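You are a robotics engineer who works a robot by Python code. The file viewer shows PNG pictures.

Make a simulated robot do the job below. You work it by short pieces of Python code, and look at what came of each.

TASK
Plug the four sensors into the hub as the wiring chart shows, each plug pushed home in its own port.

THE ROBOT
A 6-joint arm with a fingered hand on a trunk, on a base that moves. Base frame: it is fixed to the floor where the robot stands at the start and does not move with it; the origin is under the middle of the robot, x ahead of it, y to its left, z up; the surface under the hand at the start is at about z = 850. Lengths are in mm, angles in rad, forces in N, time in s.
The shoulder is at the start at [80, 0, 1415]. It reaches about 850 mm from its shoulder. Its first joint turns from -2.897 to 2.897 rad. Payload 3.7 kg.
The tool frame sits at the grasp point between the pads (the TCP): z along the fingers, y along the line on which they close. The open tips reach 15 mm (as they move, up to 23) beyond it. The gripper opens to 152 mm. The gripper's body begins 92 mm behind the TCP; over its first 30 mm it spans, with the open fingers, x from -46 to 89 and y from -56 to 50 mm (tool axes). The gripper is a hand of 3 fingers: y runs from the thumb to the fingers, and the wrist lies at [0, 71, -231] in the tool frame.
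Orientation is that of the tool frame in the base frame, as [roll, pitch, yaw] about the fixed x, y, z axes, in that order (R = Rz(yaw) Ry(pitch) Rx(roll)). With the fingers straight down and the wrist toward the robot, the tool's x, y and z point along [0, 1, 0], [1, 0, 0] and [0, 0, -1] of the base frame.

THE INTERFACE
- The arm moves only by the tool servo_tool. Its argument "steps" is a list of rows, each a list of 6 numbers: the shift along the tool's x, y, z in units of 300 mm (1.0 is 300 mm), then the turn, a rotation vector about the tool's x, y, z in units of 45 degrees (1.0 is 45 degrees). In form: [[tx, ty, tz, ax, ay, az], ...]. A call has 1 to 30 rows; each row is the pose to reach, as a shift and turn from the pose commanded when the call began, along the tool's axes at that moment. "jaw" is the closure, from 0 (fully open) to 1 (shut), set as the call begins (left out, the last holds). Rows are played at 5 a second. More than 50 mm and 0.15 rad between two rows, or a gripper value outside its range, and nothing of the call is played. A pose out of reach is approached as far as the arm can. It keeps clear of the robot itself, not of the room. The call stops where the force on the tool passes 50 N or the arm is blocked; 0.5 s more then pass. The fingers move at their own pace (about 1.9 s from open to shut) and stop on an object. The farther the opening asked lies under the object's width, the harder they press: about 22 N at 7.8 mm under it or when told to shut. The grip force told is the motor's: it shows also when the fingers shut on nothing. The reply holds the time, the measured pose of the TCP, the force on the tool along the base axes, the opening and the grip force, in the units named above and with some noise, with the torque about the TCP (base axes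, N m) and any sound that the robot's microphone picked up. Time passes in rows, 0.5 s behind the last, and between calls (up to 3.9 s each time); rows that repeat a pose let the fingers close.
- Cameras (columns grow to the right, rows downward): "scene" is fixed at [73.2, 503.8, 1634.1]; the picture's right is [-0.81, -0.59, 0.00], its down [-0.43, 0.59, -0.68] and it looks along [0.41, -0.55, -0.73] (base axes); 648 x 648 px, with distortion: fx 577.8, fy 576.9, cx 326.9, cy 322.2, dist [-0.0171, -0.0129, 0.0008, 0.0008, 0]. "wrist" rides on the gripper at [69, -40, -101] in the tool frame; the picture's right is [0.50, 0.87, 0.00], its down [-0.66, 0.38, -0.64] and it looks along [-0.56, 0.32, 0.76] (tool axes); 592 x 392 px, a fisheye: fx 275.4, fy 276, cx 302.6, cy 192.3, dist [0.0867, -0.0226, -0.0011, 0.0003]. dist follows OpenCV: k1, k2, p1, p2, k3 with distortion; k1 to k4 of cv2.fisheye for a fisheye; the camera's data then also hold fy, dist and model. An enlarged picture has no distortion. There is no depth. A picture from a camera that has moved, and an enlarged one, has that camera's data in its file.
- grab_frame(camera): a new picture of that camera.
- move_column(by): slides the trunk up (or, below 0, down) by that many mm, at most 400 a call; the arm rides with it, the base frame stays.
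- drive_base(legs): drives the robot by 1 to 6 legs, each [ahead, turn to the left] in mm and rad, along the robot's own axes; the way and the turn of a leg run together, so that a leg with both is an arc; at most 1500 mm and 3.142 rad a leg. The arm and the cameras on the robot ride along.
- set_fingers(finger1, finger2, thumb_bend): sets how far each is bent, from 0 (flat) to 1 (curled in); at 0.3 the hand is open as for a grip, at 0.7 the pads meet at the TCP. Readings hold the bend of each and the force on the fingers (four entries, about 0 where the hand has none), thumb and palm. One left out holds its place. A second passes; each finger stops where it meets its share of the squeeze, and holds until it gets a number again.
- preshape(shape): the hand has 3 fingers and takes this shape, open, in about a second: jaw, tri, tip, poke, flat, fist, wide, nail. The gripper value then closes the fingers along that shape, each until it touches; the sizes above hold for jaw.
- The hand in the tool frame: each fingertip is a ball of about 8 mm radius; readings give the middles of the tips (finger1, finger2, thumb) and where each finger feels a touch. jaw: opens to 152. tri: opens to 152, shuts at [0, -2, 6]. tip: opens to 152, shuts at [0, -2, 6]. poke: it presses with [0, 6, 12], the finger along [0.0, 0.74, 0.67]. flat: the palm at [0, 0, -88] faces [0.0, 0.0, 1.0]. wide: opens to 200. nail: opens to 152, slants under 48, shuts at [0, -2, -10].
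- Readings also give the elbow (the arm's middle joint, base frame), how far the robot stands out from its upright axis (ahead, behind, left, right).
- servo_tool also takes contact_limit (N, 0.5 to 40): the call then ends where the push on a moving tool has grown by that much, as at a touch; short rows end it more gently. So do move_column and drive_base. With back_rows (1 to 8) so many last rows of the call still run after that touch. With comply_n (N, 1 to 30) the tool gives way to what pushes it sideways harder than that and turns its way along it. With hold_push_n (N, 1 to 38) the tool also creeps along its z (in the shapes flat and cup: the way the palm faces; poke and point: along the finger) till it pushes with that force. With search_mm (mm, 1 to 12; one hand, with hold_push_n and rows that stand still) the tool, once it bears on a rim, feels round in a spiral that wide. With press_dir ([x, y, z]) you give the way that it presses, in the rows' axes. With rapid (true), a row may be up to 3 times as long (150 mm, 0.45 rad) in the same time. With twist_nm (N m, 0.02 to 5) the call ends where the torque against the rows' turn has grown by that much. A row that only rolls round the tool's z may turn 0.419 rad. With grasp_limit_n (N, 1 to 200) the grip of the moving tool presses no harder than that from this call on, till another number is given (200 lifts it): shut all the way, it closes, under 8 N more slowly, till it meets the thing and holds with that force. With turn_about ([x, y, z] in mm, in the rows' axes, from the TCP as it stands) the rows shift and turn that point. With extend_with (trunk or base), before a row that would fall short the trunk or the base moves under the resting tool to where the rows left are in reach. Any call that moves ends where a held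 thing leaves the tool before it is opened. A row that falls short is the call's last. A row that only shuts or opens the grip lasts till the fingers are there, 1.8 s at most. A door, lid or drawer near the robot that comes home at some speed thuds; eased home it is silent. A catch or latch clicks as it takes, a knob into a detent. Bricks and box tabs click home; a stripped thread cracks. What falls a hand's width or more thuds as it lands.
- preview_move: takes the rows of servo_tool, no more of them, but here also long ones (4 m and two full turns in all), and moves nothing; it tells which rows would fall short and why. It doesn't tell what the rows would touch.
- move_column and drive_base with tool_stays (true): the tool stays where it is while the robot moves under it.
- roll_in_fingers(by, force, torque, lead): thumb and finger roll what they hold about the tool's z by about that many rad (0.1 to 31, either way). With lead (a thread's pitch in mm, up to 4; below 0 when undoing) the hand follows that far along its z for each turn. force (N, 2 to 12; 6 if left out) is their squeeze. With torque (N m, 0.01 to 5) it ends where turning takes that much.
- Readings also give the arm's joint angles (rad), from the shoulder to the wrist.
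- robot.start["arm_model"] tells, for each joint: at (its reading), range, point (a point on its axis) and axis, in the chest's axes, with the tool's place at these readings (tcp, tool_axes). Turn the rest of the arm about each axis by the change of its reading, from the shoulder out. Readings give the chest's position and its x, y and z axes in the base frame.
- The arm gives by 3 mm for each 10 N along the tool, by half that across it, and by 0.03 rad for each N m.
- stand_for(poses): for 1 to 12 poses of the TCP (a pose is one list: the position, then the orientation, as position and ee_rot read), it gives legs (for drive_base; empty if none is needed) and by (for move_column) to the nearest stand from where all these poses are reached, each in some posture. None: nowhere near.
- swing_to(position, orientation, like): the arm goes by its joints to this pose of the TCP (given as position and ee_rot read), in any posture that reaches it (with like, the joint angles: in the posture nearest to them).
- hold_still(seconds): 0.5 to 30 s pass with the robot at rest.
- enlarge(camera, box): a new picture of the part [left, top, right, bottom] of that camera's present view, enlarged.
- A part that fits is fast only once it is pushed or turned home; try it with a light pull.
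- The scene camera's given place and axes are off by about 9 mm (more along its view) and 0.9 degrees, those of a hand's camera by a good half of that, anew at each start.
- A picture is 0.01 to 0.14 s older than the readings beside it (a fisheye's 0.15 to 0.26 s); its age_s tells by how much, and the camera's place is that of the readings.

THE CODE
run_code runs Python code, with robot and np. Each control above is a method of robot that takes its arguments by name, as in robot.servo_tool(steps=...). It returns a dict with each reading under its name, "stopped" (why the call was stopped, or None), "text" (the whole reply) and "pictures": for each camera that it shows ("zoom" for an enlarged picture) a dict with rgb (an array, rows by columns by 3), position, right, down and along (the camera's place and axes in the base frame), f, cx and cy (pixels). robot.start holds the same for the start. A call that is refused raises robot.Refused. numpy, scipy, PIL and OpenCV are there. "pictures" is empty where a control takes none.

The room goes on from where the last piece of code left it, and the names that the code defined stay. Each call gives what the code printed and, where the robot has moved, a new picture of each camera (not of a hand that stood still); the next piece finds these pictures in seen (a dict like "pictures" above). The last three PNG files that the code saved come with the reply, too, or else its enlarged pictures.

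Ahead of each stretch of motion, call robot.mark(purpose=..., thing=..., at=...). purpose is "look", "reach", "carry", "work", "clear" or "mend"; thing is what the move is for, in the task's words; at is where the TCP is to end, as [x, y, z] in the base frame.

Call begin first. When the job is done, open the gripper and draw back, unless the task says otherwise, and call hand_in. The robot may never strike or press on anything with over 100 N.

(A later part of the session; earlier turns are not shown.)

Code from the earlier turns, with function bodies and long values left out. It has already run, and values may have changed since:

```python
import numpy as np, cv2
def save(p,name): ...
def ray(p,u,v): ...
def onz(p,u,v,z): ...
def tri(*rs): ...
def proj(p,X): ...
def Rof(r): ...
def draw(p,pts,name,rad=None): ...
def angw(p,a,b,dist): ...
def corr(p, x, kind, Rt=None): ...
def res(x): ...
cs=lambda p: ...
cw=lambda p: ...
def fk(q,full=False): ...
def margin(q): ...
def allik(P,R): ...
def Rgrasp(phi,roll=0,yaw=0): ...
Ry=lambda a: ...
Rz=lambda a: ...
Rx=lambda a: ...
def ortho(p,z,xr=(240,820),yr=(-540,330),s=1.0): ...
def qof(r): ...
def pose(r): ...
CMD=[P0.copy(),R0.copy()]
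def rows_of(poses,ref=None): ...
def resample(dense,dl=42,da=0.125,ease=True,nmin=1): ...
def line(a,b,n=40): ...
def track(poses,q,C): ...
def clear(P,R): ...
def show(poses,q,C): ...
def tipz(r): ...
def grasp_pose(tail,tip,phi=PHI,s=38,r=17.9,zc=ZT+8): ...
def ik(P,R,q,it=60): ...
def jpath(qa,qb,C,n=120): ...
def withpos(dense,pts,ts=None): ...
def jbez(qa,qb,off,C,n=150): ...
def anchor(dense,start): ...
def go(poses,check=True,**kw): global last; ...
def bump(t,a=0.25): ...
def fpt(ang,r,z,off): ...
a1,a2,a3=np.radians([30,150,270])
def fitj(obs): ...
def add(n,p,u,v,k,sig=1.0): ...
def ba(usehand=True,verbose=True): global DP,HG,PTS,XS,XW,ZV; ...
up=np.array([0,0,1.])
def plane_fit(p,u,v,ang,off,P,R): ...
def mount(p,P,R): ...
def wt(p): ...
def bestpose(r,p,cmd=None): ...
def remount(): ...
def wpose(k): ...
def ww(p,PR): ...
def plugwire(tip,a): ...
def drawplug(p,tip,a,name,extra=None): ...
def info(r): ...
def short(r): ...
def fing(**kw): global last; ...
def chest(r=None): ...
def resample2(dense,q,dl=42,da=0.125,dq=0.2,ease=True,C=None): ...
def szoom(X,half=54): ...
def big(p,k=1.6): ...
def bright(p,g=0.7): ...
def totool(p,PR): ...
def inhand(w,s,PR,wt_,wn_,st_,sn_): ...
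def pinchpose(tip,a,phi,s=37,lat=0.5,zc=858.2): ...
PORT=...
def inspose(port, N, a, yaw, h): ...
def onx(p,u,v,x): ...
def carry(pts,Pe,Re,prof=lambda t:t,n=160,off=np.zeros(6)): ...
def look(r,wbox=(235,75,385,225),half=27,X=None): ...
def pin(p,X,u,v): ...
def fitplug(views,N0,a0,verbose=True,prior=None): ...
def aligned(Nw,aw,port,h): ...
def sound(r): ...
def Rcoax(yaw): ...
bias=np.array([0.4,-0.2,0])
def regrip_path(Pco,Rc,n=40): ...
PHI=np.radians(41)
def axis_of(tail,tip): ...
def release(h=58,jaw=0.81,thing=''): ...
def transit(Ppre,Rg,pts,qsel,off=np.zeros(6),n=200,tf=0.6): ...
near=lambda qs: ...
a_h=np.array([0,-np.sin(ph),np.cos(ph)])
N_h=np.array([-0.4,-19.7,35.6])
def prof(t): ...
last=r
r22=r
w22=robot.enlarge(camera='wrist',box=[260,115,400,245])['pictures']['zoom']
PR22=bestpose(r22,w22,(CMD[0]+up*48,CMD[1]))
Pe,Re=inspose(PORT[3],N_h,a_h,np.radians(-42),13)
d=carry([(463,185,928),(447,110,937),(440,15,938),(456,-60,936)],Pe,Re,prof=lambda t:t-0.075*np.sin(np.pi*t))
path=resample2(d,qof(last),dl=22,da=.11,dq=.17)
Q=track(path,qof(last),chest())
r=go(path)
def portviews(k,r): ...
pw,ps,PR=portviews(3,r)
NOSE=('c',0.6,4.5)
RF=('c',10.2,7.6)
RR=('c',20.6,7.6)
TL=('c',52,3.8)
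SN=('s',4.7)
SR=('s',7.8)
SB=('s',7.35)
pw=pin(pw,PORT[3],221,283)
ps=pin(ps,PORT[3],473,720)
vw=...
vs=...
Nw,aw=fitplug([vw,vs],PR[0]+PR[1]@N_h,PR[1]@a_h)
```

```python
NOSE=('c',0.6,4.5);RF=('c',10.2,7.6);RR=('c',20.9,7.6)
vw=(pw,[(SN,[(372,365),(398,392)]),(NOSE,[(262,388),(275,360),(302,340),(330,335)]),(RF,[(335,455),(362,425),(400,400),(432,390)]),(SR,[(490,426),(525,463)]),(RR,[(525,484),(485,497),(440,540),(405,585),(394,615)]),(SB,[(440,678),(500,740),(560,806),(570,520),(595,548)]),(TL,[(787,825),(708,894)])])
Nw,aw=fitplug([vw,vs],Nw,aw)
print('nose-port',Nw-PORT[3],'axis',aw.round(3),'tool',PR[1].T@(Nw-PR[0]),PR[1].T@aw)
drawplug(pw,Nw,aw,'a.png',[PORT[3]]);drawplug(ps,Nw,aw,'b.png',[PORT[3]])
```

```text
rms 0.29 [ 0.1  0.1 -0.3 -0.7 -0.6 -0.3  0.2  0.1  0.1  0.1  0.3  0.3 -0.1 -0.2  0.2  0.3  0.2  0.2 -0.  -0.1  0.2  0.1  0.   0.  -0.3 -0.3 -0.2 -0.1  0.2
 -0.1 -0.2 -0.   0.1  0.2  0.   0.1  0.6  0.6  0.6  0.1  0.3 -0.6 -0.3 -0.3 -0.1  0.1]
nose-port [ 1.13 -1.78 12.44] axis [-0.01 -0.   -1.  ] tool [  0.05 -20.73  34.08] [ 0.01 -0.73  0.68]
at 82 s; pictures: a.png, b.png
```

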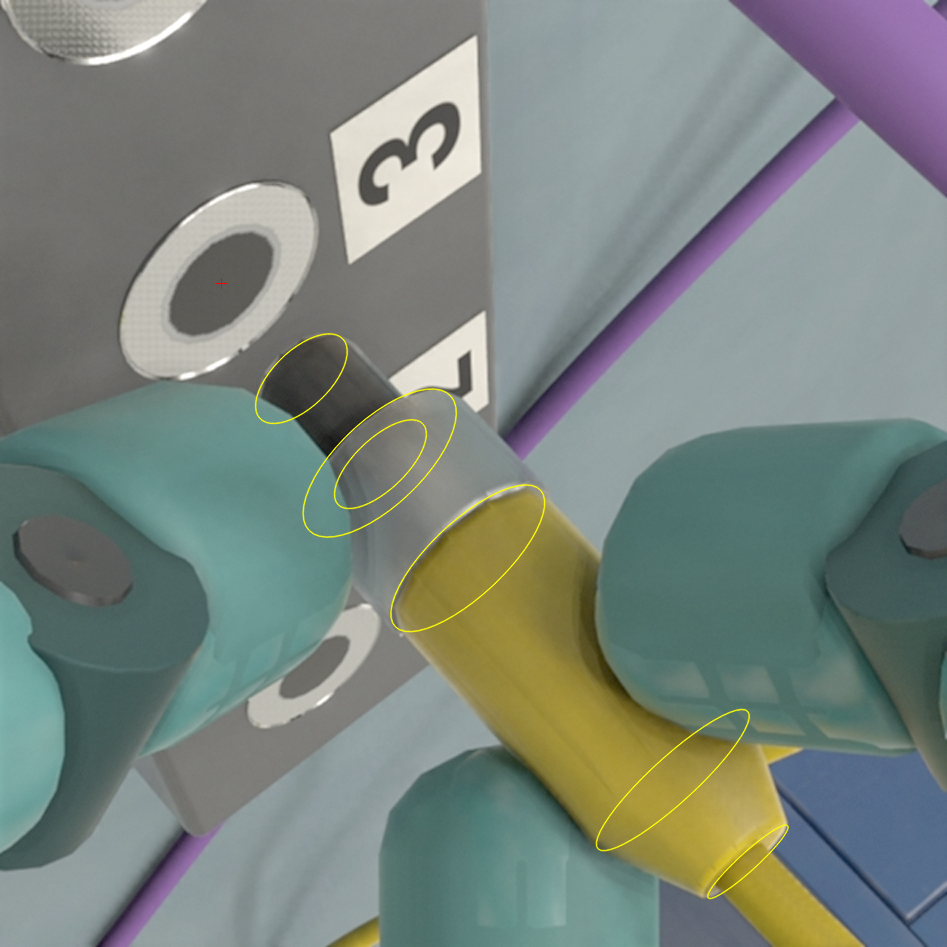

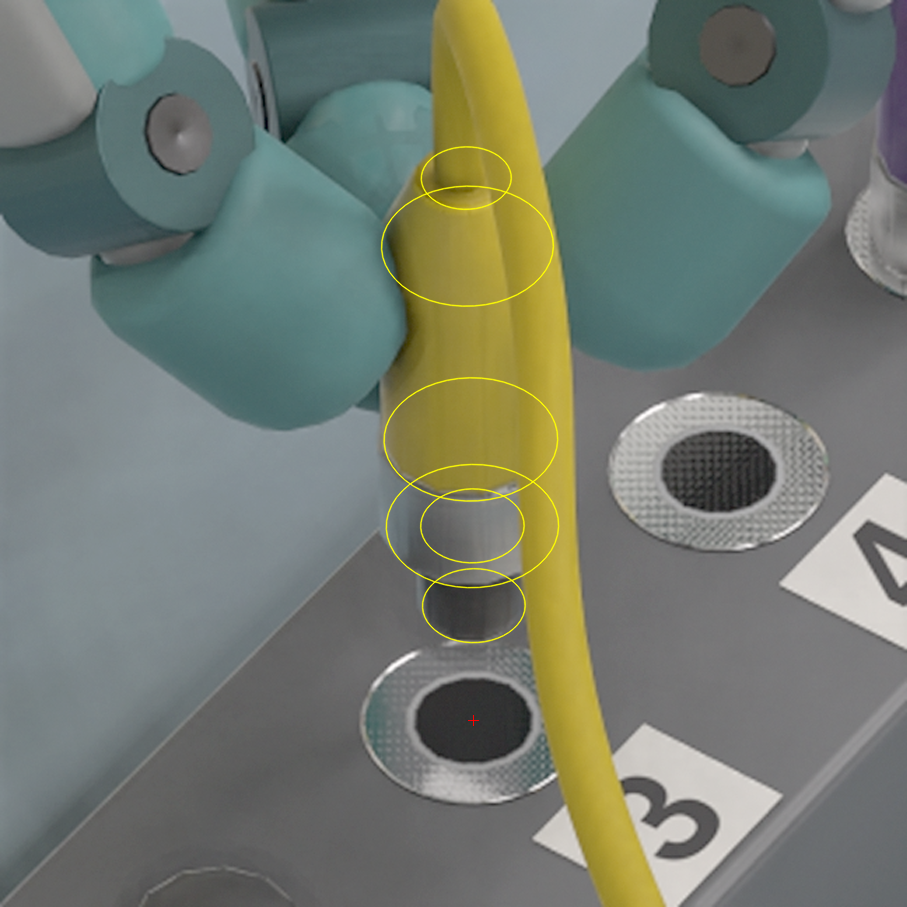

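```python
Nw=Nw+[0.15,0.15,0]
Pa,Ra=aligned(Nw,aw,PORT[3],0)
path=[(Pa+up*z,Ra) for z in (8,4.5,2,0.5,-1,-2.5,-4,-5.2,-6.4,-7.5,-8.5)]
robot.mark(purpose='work',thing='yellow plug of sensor B1 into port 3',at=[float(x) for x in Pa-up*5])
r=go(path,contact_limit=6.5);info(r);print('depth',pose(r)[0]-Pa)
pw,ps,PR=portviews(3,r)
```

```text
t: 85.2
position: [501.3, -83.2, 912.4]
ee_rot: [2.311, 0.004, -2.299]
ft_force: [0.7, -0.7, 1.3]
torque: [-0.02, 0.01, -0.02]
gripper_width: 18.2
finger_force: 8.5
bend: [0.67, 0.67, 0.62]
finger forces: [8.4, 8.9, 0.0, 0.0, 0.0, 0.0]
fingertips: [[13.6, 7.9, 4.8], [-12.2, 7.3, 5.0], [-0.1, -22.6, 6.1]]
touch: [[8.6, 8.6, 5.5], [-7.0, 8.0, 6.2], -]
joint angles: [0.312, 0.824, 0.0, 0.798, 0.058, -1.74, -2.717]
stopped in row 11: the force on the tool changed by as much as was asked; the commanded pose now lies on the row's line, as far along as the tool got
err [ 0.72 -0.62  2.54] [0.14 0.19 0.28]
tips [[485.6, -87.5, 914.9], [503.0, -68.4, 914.5], [509.4, -90.2, 891.6]]
touch [[488.2, -83.1, 915.0], [498.5, -71.3, 914.2], None]
depth [ 0.72 -0.62 -5.96]
port px [[313.61 427.96]] [[471.45 720.98]]
at 85 s; pictures: scene, wrist, a.png, b.png
```

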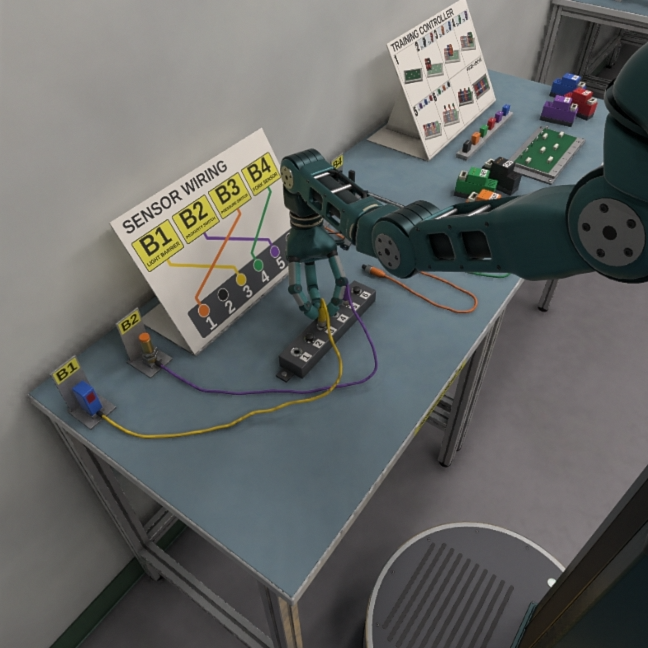

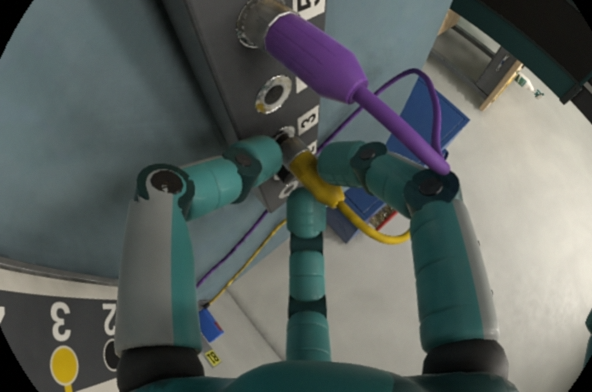

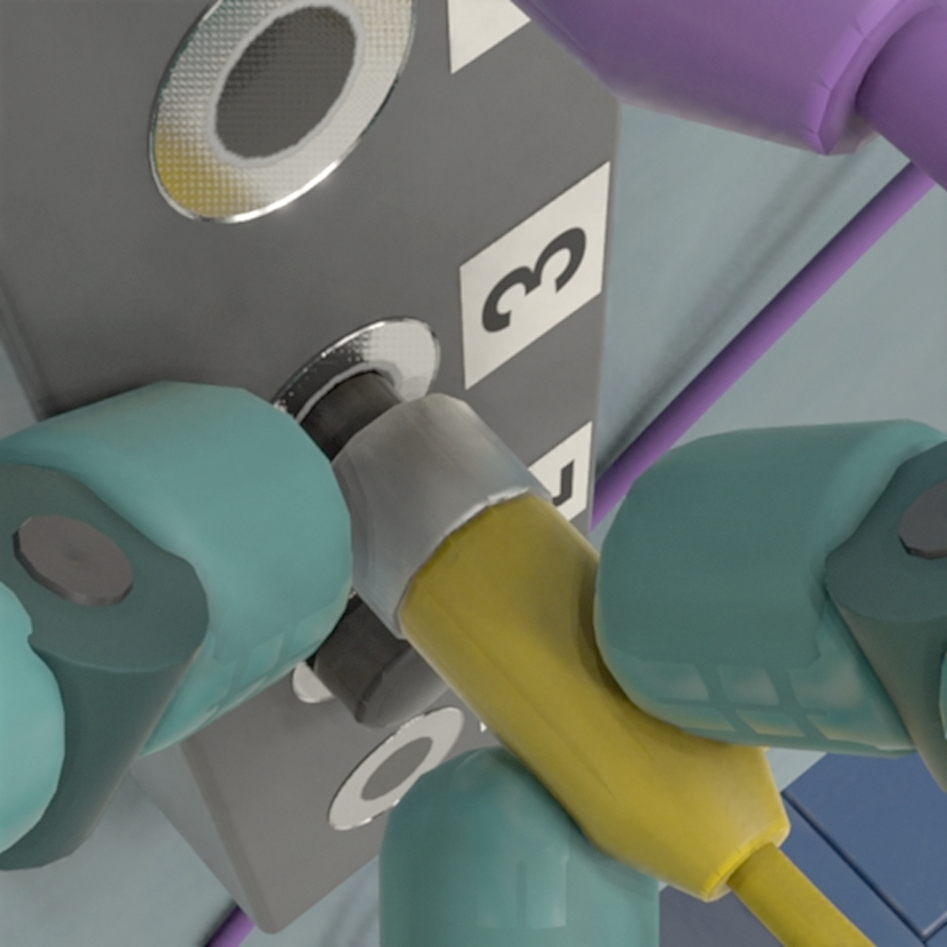

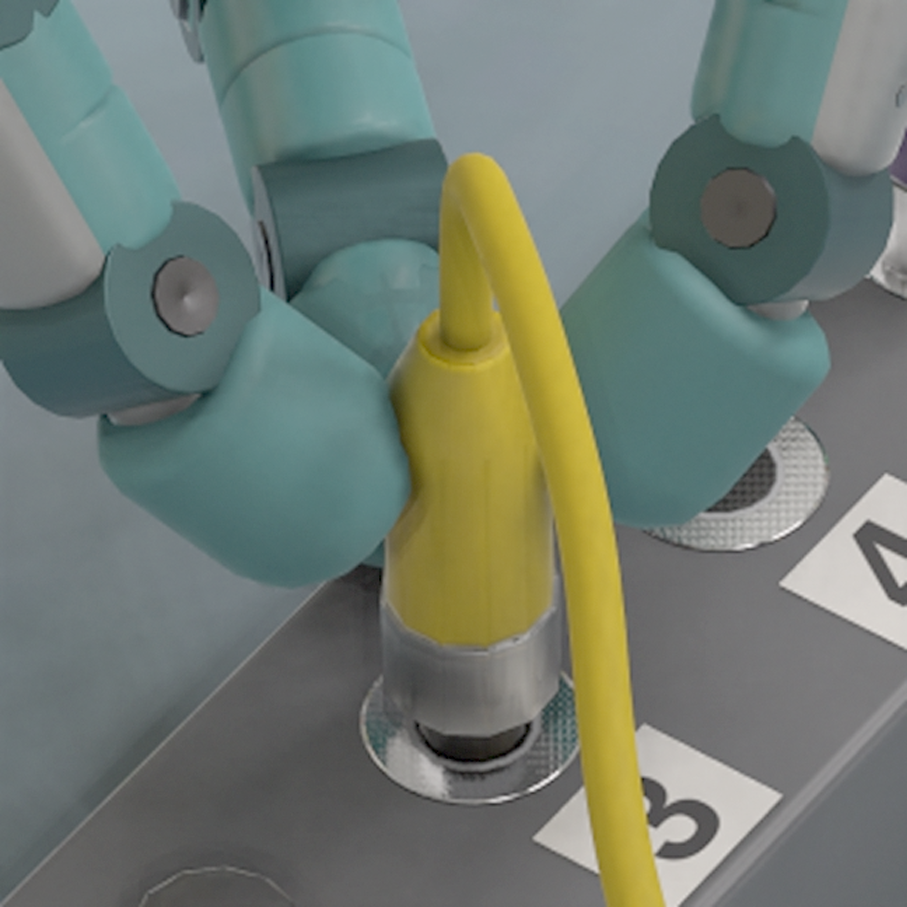

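```python
CMD[:]=[Pa-up*5.6,Ra.copy()]
Rc=Rcoax(np.radians(-42));Pco=PORT[3]+bias+up*39.2
robot.mark(purpose='reach',thing='yellow plug of sensor B1, three-finger grip',at=[float(x) for x in Pco])
path=resample2(regrip_path(Pco,Rc),qof(last),dl=4,da=.12,dq=.17)
r=go([(CMD[0]+up*0.8,CMD[1].copy())]+path,jaw=0.81);info(r)
def coviews(k,r):
    w=robot.enlarge(camera='wrist',box=[235,110,375,260])['pictures']['zoom'];s=szoom(PORT[k]+[0,0,32],22)
    PR=bestpose(r,w,tuple(CMD));pw=ww(big(bright(w,.6),1.4),PR);ps=cs(big(bright(s,.55),1.4))
    save(pw,'a.png');save(ps,'b.png');print('port px',proj(pw,PORT[k]),proj(ps,PORT[k]))
    return pw,ps,PR
pw,ps,PR=coviews(3,r)
```

```text
t: 87.9
position: [494.1, -77.3, 919.5]
ee_rot: [-3.139, 0.002, -2.301]
ft_force: [-1.0, -0.6, 0.2]
torque: [-0.04, -0.01, 0.03]
gripper_width: 29.6
finger_force: 0.1
bend: [0.62, 0.62, 0.62]
finger forces: [0.0, 0.0, 0.0, 0.1, 0.1, 0.0]
fingertips: [[19.6, 12.1, 5.9], [-21.3, 11.8, 6.8], [-0.1, -22.6, 6.1]]
joint angles: [0.079, 0.274, 0.0, 1.899, -0.4, -1.583, -2.62]
err [ 1.  -1.9  1.1] [-0.01 -0.19  0.16]
tips [[472.0, -83.8, 913.5], [499.5, -53.6, 912.7], [511.0, -92.3, 913.5]]
port px [[417.37 214.61]] [[471.45 720.98]]
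at 88 s; pictures: scene, wrist, a.png, b.png
```

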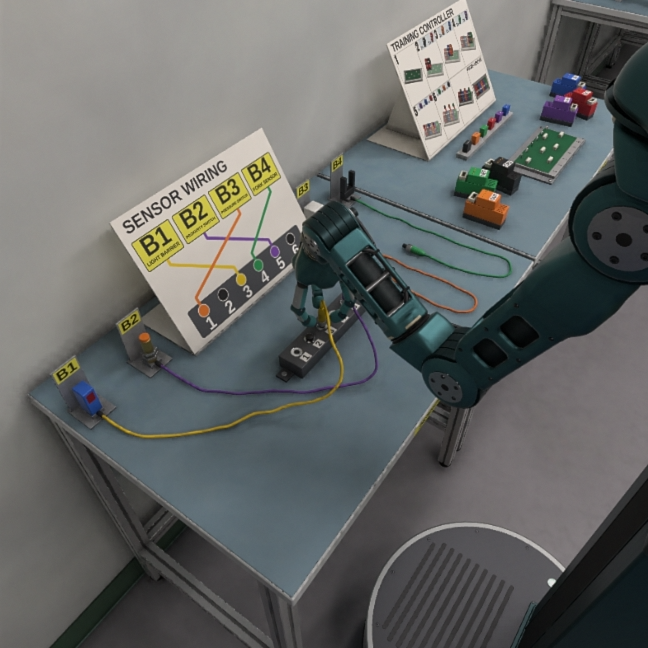

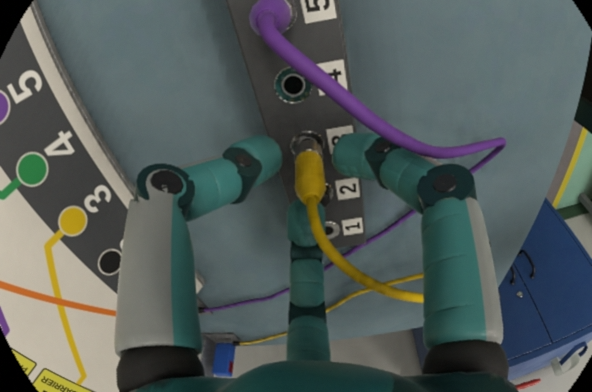

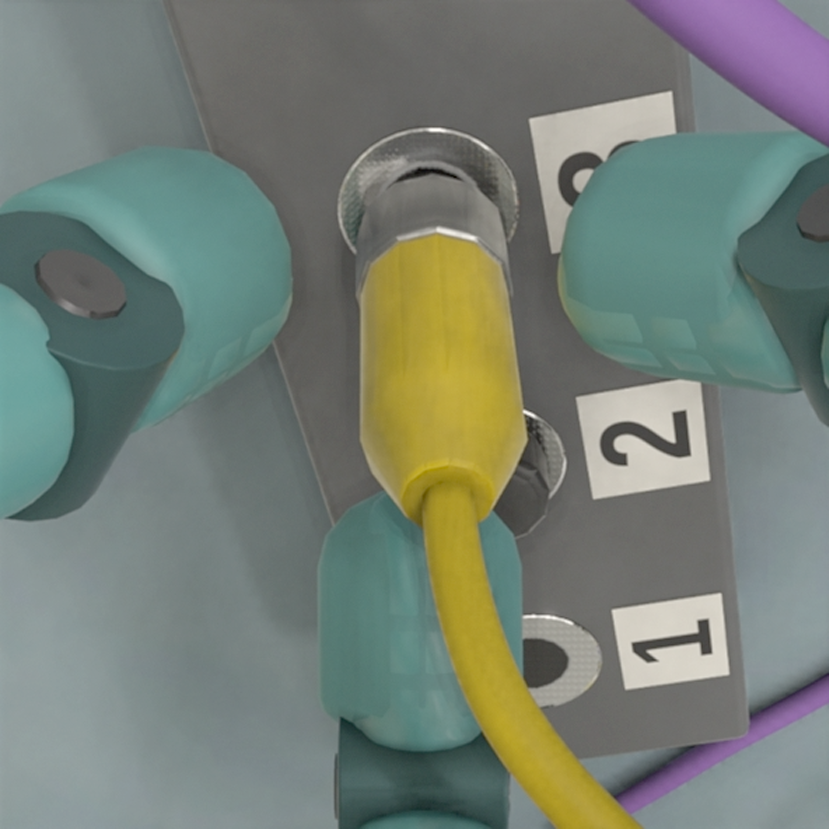

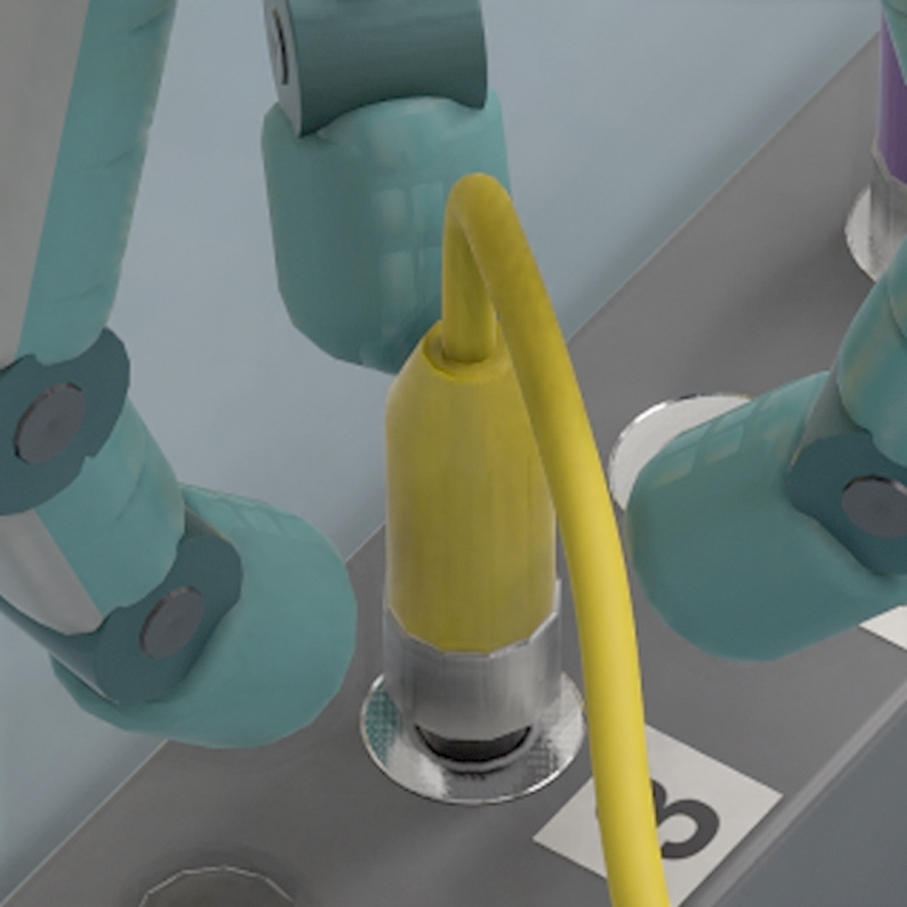

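```python
pw=pin(pw,PORT[3],429,208);ps=pin(ps,PORT[3],473,720)
vw=(pw,[(RF,[(380,190),(405,179),(435,174),(465,179),(490,197)]),(RR,[(370,262),(398,238),(435,228),(472,235),(500,258)]),(SB,[(360,340),(360,430),(518,350),(525,430)]),(TL,[(400,500),(415,473),(445,463),(478,473),(495,500)])])
vs=(ps,[(RF,[(392,700),(412,724),(450,738),(495,737),(530,724),(552,700)]),(RR,[(390,610),(408,636),(445,651),(490,654),(530,640),(555,612)]),(SR,[(384,650),(561,650)]),(SB,[(387,420),(387,560),(555,550)]),(TL,[(423,348),(435,372),(465,383),(495,377)])])
Nw,aw=fitplug([vw,vs],PORT[3]-up*5,np.array([0,0,-1.]))
print(Nw-PORT[3],aw.round(3),'grip pt',Nw-38*aw-PORT[3])
```

```text
pin shift [1.39 0.36 0.33]
pin shift [ 0.07  0.13 -0.06]
rms 0.18 [-0.1  0.2  0.2 -0.  -0.1  0.1  0.2  0.  -0.  -0.   0.2  0.2  0.3 -0.1 -0.3 -0.2 -0.2  0.1 -0.2 -0.  -0.1 -0.   0.1 -0.   0.1  0.2  0.1  0.3  0.2
  0.1 -0.  -0.  -0.  -0.3 -0.  -0.1 -0.1 -0.3 -0.4 -0.4]
[ 0.09 -0.22 -4.52] [ 0.01 -0.02 -1.  ] grip pt [-0.36  0.55 33.46]
at 88 s; pictures: none, as the robot has not moved
```

```python
def presshome(k,Nw,aw,name):
    robot.mark(purpose='work',thing=name+', press home in port %d'%k,at=[float(x) for x in CMD[0]-up*5.5])
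    r=go([tuple(CMD)],jaw=1.0)
    if min(r['finger forces'][i] for i in (0,1,4))<10: print('WEAK GRIP');return None
    Nc=Nw-aw*3;Pa,Ra=aligned(Nc,aw,PORT[k],Nc[2]-PORT[k][2]);rest=10+Nw[2]-PORT[k][2]
    path=resample2(line(tuple(CMD),(Pa-up*1.5,Ra)),qof(last),dl=2,da=.05,ease=False)+[(Pa-up*z,Ra) for z in np.linspace(3.3,rest+9.2,7)]
    r=go(path,contact_limit=22);print('depth',pose(r)[0]-Pa,'rest',rest)
    return Pa,Ra,rest
out=presshome(3,Nw,aw,'yellow plug of sensor B1')
pw,ps,PR=coviews(3,last)
```

```text
t: 89.2
position: [493.4, -76.0, 916.9]
ee_rot: [-3.141, 0.002, -2.301]
ft_force: [-0.7, 0.1, -0.4]
mean force: [-0.03, 0.23, 0.16]
torque: [0.0, 0.04, -0.02]
gripper_width: 9.7
finger_force: 22.5
bend: [0.67, 0.68, 0.68]
finger forces: [18.2, 17.1, 0.0, 0.1, 14.2, 0.1]
fingertips: [[11.9, 7.1, 6.5], [-11.1, 7.2, 6.2], [-0.7, -9.7, 4.5]]
touch: [[6.5, 5.1, 5.4], [-6.9, 5.2, 5.9], [0.1, -4.7, 4.8]]
joint angles: [0.079, 0.274, 0.0, 1.897, -0.4, -1.581, -2.618]
err [ 0.3 -0.6 -1.5] [ 0.06 -0.1   0.16]
t: 91.1
position: [493.3, -76.1, 910.3]
ee_rot: [3.127, 0.01, -2.301]
ft_force: [-1.5, 0.1, 12.2]
torque: [0.05, 0.13, 0.02]
gripper_width: 10.2
finger_force: 21.6
bend: [0.67, 0.68, 0.68]
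finger forces: [24.1, 22.6, 0.0, 0.0, 19.5, 0.1]
fingertips: [[11.9, 7.1, 6.5], [-10.7, 5.6, 5.7], [-0.7, -9.7, 4.5]]
touch: [[6.8, 6.3, 5.5], [-6.2, 4.8, 5.1], [-0.3, -5.4, 5.7]]
joint angles: [0.094, 0.274, 0.0, 1.868, -0.375, -1.56, -2.613]
heard: snap
err [-0.23 -0.04  6.59] [-0.16 -0.44  0.16]
depth [-0.23 -0.04 -8.08] rest 5.475101748980478
port px [[421.28 259.59]] [[471.45 720.98]]
at 91 s; pictures: scene, wrist, a.png, b.png
```

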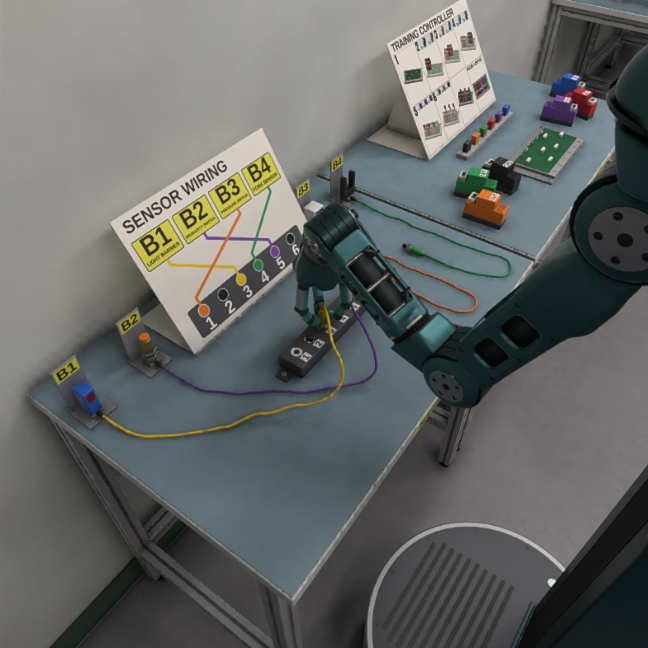

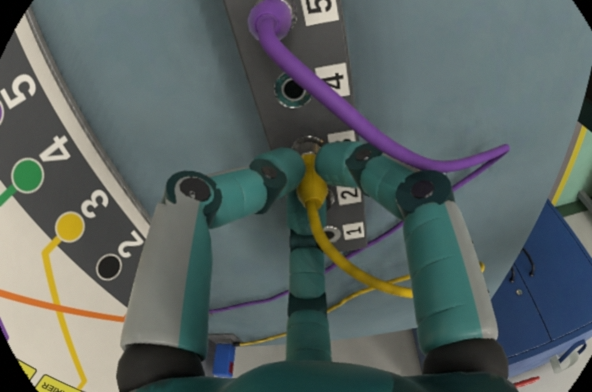

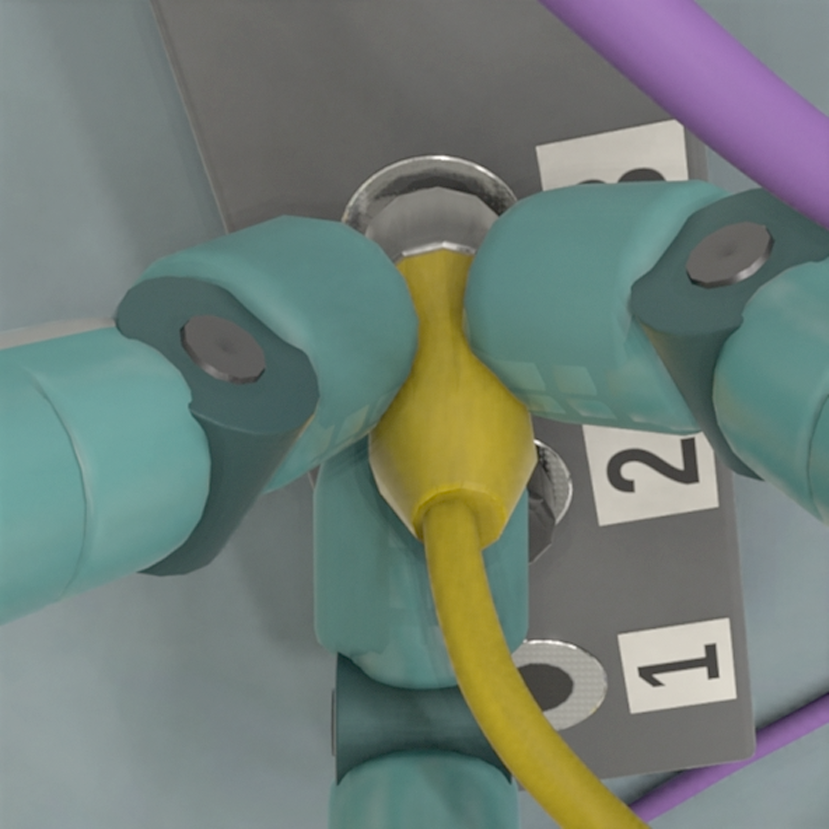

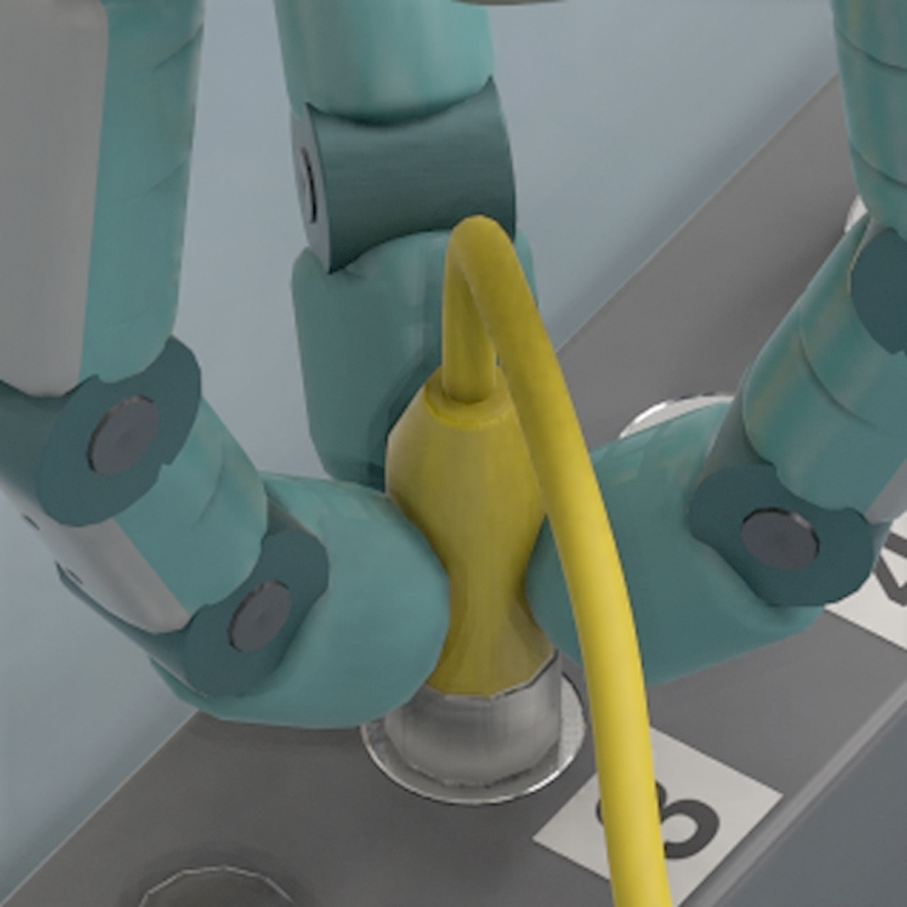

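```python
def pullcheck(Pa,Ra,rest,name):
    robot.mark(purpose='work',thing=name+', light pull',at=[float(x) for x in Pa-up*(rest-2.4)])
    r=go([(Pa-up*(rest+z),Ra) for z in (4.8,1.3,-1.2,-2.3,-2.3)]);print('depth',pose(r)[0]-Pa);return r
r=pullcheck(*out,'yellow plug of sensor B1')
s_=szoom(PORT[3]+[0,0,32],22);save(big(bright(s_,.55),1.4),'b.png')
ao=axis_of(PTS['o_tail'],PTS['o_tip']);Pg,Rg=pinchpose(PTS['o_tip'],ao,PHI,s=38,lat=0);Ppre=Pg+up*18
so=szoom(PTS['o_tip']-25*ao,27);drawplug(cs(so),PTS['o_tip'],ao,'a.png')
HB=[((0,0,-115),52),((0,30,-178),40),((0,71,-231),55),((69,-40,-101),24),((0,0,4),26)]+[(tuple(fpt(an,55,-42,0)),14) for an in (a1,a2,a3)]
def boxd(X,lo,hi): return np.linalg.norm(np.maximum(0,np.maximum(np.array(lo)-X,X-np.array(hi))))
BOX=[((440,-165,850),(505,-30,956)),((460,-215,850),(514,26,890)),((665,-500,850),(740,-320,955))]
def clr2(P,R):
    n=np.array([-np.cos(.511),0,np.sin(.511)]);o=[]
    for c,rad in HB:
        X=P+R@np.array(c);o.append([(X-[649,0,851])@n-rad]+[boxd(X,*b)-rad for b in BOX]+[X[2]-rad-850])
    return np.min(o,0)
C=chest();Pup=CMD[0]+up*60
qa,_=ik(Pup-C,CMD[1],qof(last));qb=[q for q in allik(Ppre+up*25-C,Rg) if margin(q)>0 and q[2]>.25 and q[4]<0][0];print(qa,qb)
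for off in ([0,0,0,0,0,0],[0,0.1,0.2,0,-0.3,0],[0.1,0.1,0.3,0,-0.5,0]):
    d,qq=jbez(qa,qb,off,C);pp=resample(d,dl=45,da=.14);print(off,len(pp))
    for P,R in pp[::3]: print('  ',P.round(0),R[:,2].round(2),clr2(P,R).round(0))
```

```text
t: 92.8
position: [492.5, -76.5, 913.6]
ee_rot: [3.119, 0.006, -2.301]
ft_force: [0.7, 0.5, -4.7]
torque: [-0.04, -0.05, -0.02]
gripper_width: 9.5
finger_force: 22.2
bend: [0.67, 0.68, 0.68]
finger forces: [20.2, 20.2, 0.0, 0.0, 17.1, 0.0]
fingertips: [[11.9, 7.1, 6.5], [-10.7, 5.6, 5.7], [-0.7, -9.7, 4.5]]
touch: [[7.9, 4.9, 6.2], [-5.8, 4.9, 5.9], [0.3, -4.9, 5.1]]
joint angles: [0.094, 0.274, 0.0, 1.887, -0.375, -1.581, -2.62]
err [-1.03 -0.44 -1.61] [-0.03  0.05  0.17]
depth [-1.03 -0.44 -4.78]
[ 0.1   0.37  2.   -0.39 -1.78 -2.7 ] [ 0.98  0.16  1.52  1.49 -1.03  1.71]
[0, 0, 0, 0, 0, 0] 43
   [499. -72. 972.] [ 0.02  0.07 -1.  ] [162. -14.  52. 236.  92.]
   [530. -52. 964.] [ 0.21  0.32 -0.92] [131.   0.  47. 228.  85.]
   [561. -42. 971.] [ 0.42  0.49 -0.77] [107.  17.  65. 221.  92.]
   [588. -47. 986.] [ 0.62  0.55 -0.56] [ 90.  -0.  66. 215. 106.]
   [ 609.  -67. 1004.] [ 0.79  0.5  -0.36] [ 81.  -4.  62. 205. 102.]
   [ 622. -100. 1019.] [ 0.91  0.37 -0.18] [ 76.   3.  69. 194. 109.]
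   [ 626. -142. 1027.] [ 0.98  0.17 -0.08] [ 76.  20.  85. 158. 111.]
   [ 621. -187. 1024.] [ 1.   -0.05 -0.05] [ 80.  24.  88. 128. 111.]
   [ 607. -230. 1010.] [ 0.96 -0.24 -0.11] [ 85.  24.  81.  92. 111.]
   [ 587. -264.  989.] [ 0.9  -0.37 -0.23] [ 92.  29.  73.  72. 106.]
   [ 565. -286.  963.] [ 0.82 -0.42 -0.38] [99. 36. 67. 76. 75.]
   [ 542. -296.  938.] [ 0.76 -0.38 -0.53] [106.  45.  56.  96.  51.]
   [ 523. -295.  919.] [ 0.72 -0.26 -0.64] [114.  55.  36. 116.  40.]
   [ 507. -287.  910.] [ 0.73 -0.09 -0.68] [123.  66.  22. 133.  32.]
   [ 498. -280.  911.] [ 0.75  0.03 -0.66] [131.  56.  23. 143.  33.]
[0, 0.1, 0.2, 0, -0.3, 0] 43
   [498. -72. 975.] [ 0.02  0.07 -1.  ] [164. -11.  55. 237.  95.]
   [527. -51. 979.] [ 0.21  0.32 -0.92] [140.   4.  60. 233.  99.]
   [557. -41. 995.] [ 0.42  0.48 -0.77] [122.  38.  85. 228. 116.]
   [ 583.  -46. 1018.] [ 0.61  0.55 -0.56] [110.  31.  97. 222. 137.]
   [ 604.  -66. 1041.] [ 0.78  0.51 -0.36] [102.  32.  98. 214. 138.]
   [ 618.  -98. 1059.] [ 0.91  0.38 -0.18] [ 99.  43. 109. 204. 149.]
   [ 623. -139. 1067.] [ 0.98  0.2  -0.08] [ 99.  61. 127. 186. 152.]
   [ 619. -183. 1064.] [ 1.   -0.01 -0.05] [101.  63. 126. 154. 152.]
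   [ 607. -224. 1049.] [ 0.97 -0.2  -0.11] [103.  59. 119. 118. 150.]
   [ 590. -258. 1024.] [ 0.92 -0.32 -0.22] [107.  57. 108.  90. 140.]
   [ 569. -280.  995.] [ 0.85 -0.37 -0.37] [111.  57.  93.  82. 105.]
   [ 547. -291.  964.] [ 0.79 -0.34 -0.52] [115.  58.  67.  93.  76.]
   [ 526. -291.  938.] [ 0.75 -0.23 -0.63] [120.  62.  42. 113.  58.]
   [ 508. -285.  919.] [ 0.74 -0.07 -0.67] [126.  65.  25. 132.  40.]
   [ 498. -280.  911.] [ 0.75  0.03 -0.66] [131.  56.  23. 143.  33.]
[0.1, 0.1, 0.3, 0, -0.5, 0] 43
   [497. -73. 975.] [ 0.01  0.07 -1.  ] [165. -11.  55. 237.  95.]
   [519. -57. 981.] [ 0.2   0.31 -0.93] [148.  -0.  61. 232. 101.]
   [544. -52. 997.] [ 0.4   0.47 -0.78] [134.  29.  83. 226. 118.]
   [ 568.  -60. 1020.] [ 0.6   0.54 -0.59] [124.  38. 105. 219. 141.]
   [ 587.  -82. 1042.] [ 0.77  0.49 -0.39] [118.  40. 106. 211. 146.]
   [ 599. -114. 1060.] [ 0.9   0.37 -0.23] [116.  50. 116. 201. 154.]
   [ 604. -155. 1069.] [ 0.98  0.18 -0.12] [116.  67. 122. 183. 155.]
   [ 600. -197. 1066.] [ 1.   -0.02 -0.09] [118.  67. 122. 150. 156.]
   [ 589. -235. 1051.] [ 0.97 -0.2  -0.14] [120.  66. 119. 120. 154.]
   [ 574. -266. 1028.] [ 0.92 -0.32 -0.25] [122.  67. 114.  99. 144.]
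   [ 555. -285.  998.] [ 0.85 -0.36 -0.39] [124.  65. 100.  93. 110.]
   [ 537. -294.  968.] [ 0.79 -0.32 -0.53] [125.  65.  72. 102.  81.]
   [ 520. -293.  941.] [ 0.75 -0.22 -0.63] [127.  66.  46. 119.  62.]
   [ 506. -286.  921.] [ 0.74 -0.07 -0.67] [129.  66.  28. 134.  42.]
   [ 498. -280.  911.] [ 0.75  0.03 -0.66] [131.  56.  23. 143.  33.]
at 93 s; pictures: scene, wrist, b.png, a.png
```

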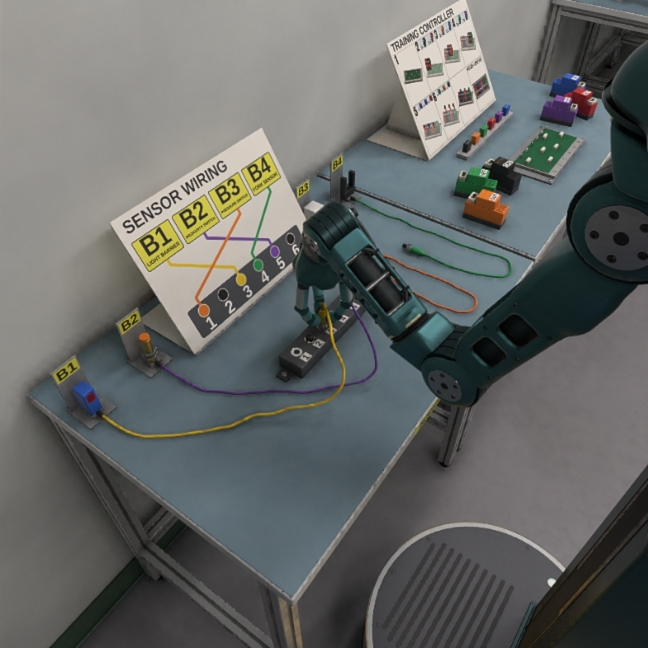

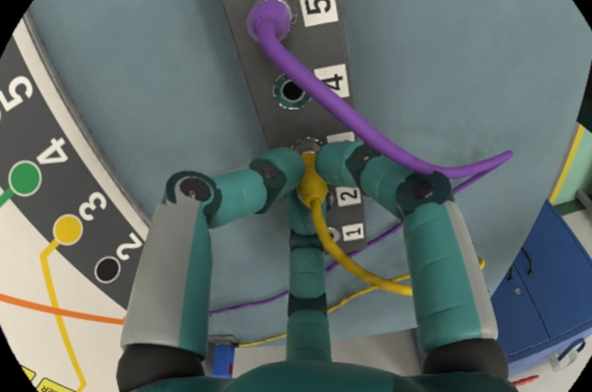

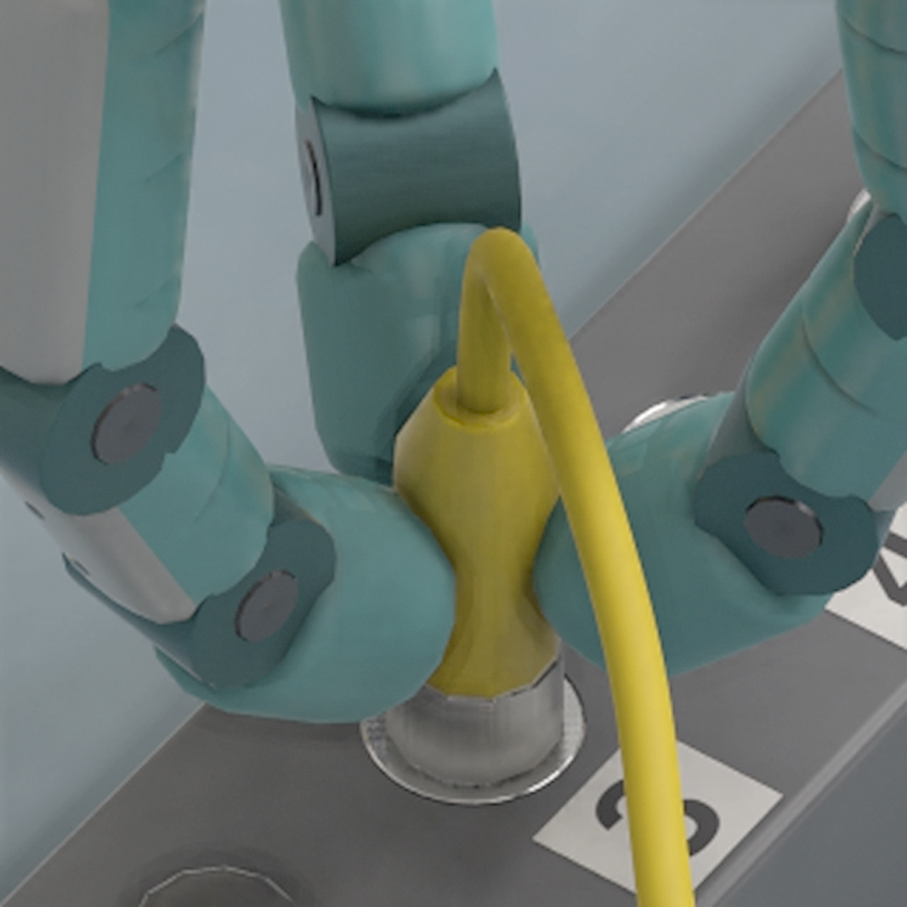

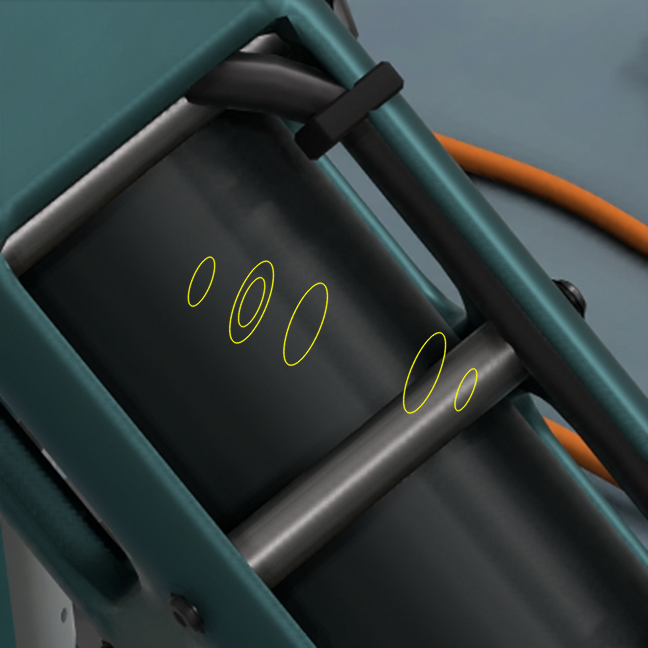

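```python
r=release(h=64,thing='yellow plug of sensor B1')
C=chest();qa,_=ik(CMD[0]-C,CMD[1],qof(last));qb,_=ik(Ppre+up*16-C,Rg,qb)
d,qq=jbez(qa,qb,[0.08,0.08,0.22,0,-0.36,0],C)
d=d+line(d[-1],(Ppre,Rg),8)[1:]
path=resample2(d,qof(last),dl=45,da=.146,dq=.24);print(len(path),np.array([clr2(*p) for p in path[3:]]).min(0))
robot.mark(purpose='reach',thing='orange plug of sensor B3',at=[float(x) for x in Pg])
h=len(path)//2
r=go(path[:h]);r=go(path[h:]);info(r)
r30=r;w30=robot.enlarge(camera='wrist',box=[260,115,400,245])['pictures']['zoom'];PR30=bestpose(r30,w30,tuple(CMD))
drawplug(ww(w30,PR30),PTS['o_tip'],ao,'a.png')
s30=szoom(PORT[4]+[0,-20,25],54);save(bright(s30),'b.png')
```

```text
t: 96.0
position: [494.3, -75.8, 978.6]
ee_rot: [3.119, 0.01, -2.3]
ft_force: [0.4, 0.3, -0.1]
torque: [-0.01, -0.03, 0.03]
gripper_width: 30.3
finger_force: 0.0
bend: [0.62, 0.62, 0.62]
finger forces: [0.1, 0.1, 0.1, 0.1, 0.1, 0.0]
fingertips: [[20.0, 11.7, 6.3], [-19.8, 11.4, 6.6], [-0.5, -23.2, 6.1]]
joint angles: [0.093, 0.384, 0.0, 1.998, -0.386, -1.789, -2.702]
err [ 0.77  0.26 -0.61] [ 0.14 -0.1   0.22]
41 [103.83   2.99  10.4   83.51   7.66]
t: 100.5
position: [609.8, -181.6, 1054.8]
ee_rot: [1.65, -0.339, 1.592]
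ft_force: [0.5, -0.6, -1.2]
torque: [0.04, 0.04, 0.01]
gripper_width: 30.3
finger_force: 0.1
bend: [0.62, 0.62, 0.62]
finger forces: [0.0, 0.0, 0.1, 0.0, 0.0, 0.0]
fingertips: [[20.0, 11.7, 6.3], [-20.3, 11.8, 5.6], [-0.5, -23.2, 6.1]]
joint angles: [0.614, 0.298, 0.0, 1.82, 0.656, -1.543, -0.309]
err [-0.09  1.14 -1.61] [ 0.53 -0.1   0.08]
t: 105.0
position: [499.6, -280.4, 884.9]
ee_rot: [-2.279, 0.004, -1.524]
ft_force: [0.3, -0.4, -0.1]
torque: [-0.04, -0.04, -0.01]
gripper_width: 30.3
finger_force: 0.0
bend: [0.62, 0.62, 0.62]
finger forces: [0.1, 0.0, 0.0, 0.0, 0.0, 0.0]
fingertips: [[20.0, 11.7, 6.3], [-20.3, 11.8, 5.6], [-0.5, -23.2, 6.1]]
joint angles: [0.972, 0.166, 0.0, 1.403, 1.56, -1.019, 1.578]
err [ 1.41 -0.16 -1.39] [ 0.25 -0.41  0.03]
tips [[497.7, -300.5, 871.8], [495.2, -260.2, 872.4], [519.3, -279.0, 898.6]]
at 105 s; pictures: scene, wrist, a.png, b.png
```

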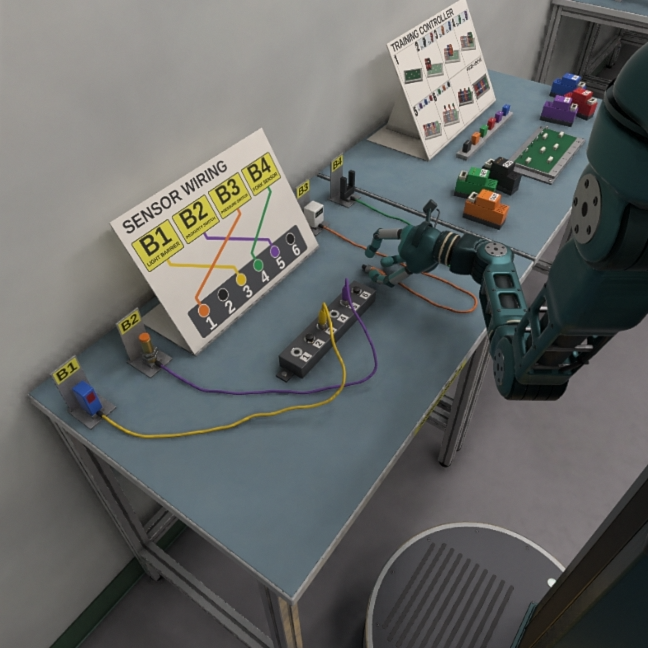

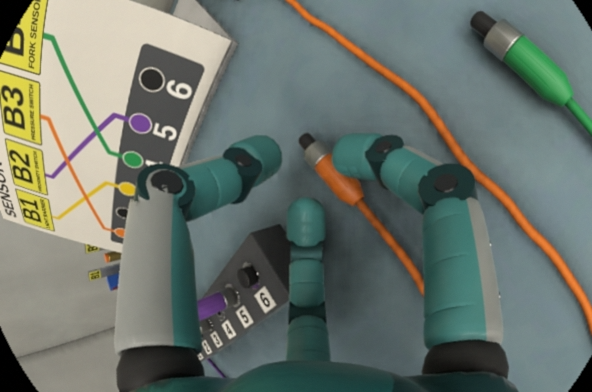

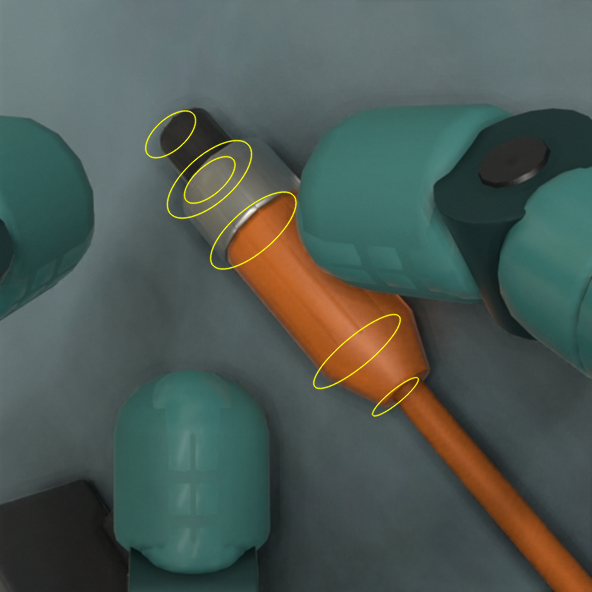

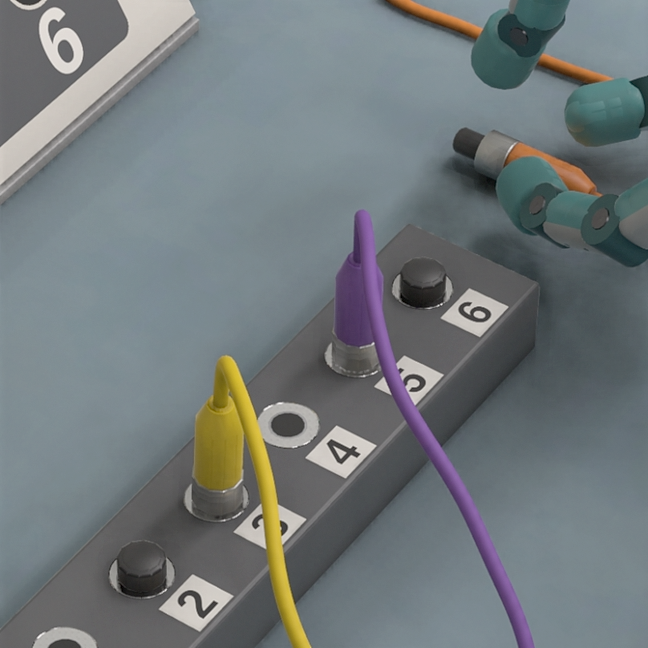

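```python
Pg,Rg=pinchpose(PTS['o_tip'],ao,PHI,s=38.3,lat=-2.0,zc=858.6)
robot.mark(purpose='reach',thing='orange plug of sensor B3',at=[float(x) for x in Pg])
r=go([(Pg+up*z,Rg) for z in (13,8,4,1.5,0)]);info(r)
r=fing(finger1=0.75,finger2=0.75)
r31=r;w31=robot.enlarge(camera='wrist',box=[260,115,400,245])['pictures']['zoom']
draw(wt(w31),np.array(r31['fingertips']),'a.png')
```

```text
t: 106.2
position: [500.5, -282.4, 871.3]
ee_rot: [-2.276, -0.001, -1.523]
ft_force: [1.2, 1.4, 7.4]
torque: [0.04, -0.01, -0.05]
gripper_width: 30.6
finger_force: 0.2
bend: [0.62, 0.62, 0.62]
finger forces: [3.1, 4.5, 0.0, 0.1, 0.0, 0.1]
fingertips: [[19.8, 11.0, 5.9], [-20.3, 11.8, 5.6], [-0.5, -23.2, 6.1]]
touch: [[23.1, 19.5, 10.5], [-21.8, 18.9, 11.7], -]
joint angles: [0.977, 0.18, 0.0, 1.326, 1.6, -1.025, 1.499]
err [ 2.51 -0.15  2.61] [-0.03 -0.6   0.09]
tips [[498.8, -302.3, 859.1], [496.2, -262.3, 858.7], [520.1, -280.9, 885.0]]
touch [[497.0, -305.7, 849.7], [496.1, -260.8, 849.3], None]
t: 107.5
position: [498.2, -283.5, 868.9]
ee_rot: [-2.278, -0.001, -1.523]
ft_force: [-0.1, 0.6, 3.2]
mean force: [-0.54, 0.38, 4.18]
torque: [0.03, 0.03, 0.01]
gripper_width: 19.4
finger_force: 3.9
bend: [0.66, 0.66, 0.62]
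finger forces: [3.1, 3.1, 0.0, 0.0, 0.1, 0.0]
fingertips: [[15.4, 8.3, 6.4], [-14.1, 8.0, 5.9], [-0.5, -23.2, 6.1]]
touch: [[13.1, 12.0, 9.2], [-11.9, 11.8, 8.6], -]
joint angles: [0.977, 0.18, 0.0, 1.321, 1.6, -1.026, 1.496]
tips [[498.4, -298.9, 858.4], [496.8, -269.5, 859.0], [517.9, -282.0, 882.6]]
touch [[498.0, -296.6, 853.8], [496.5, -271.7, 854.3], None]
at 107 s; pictures: scene, wrist, a.png
```

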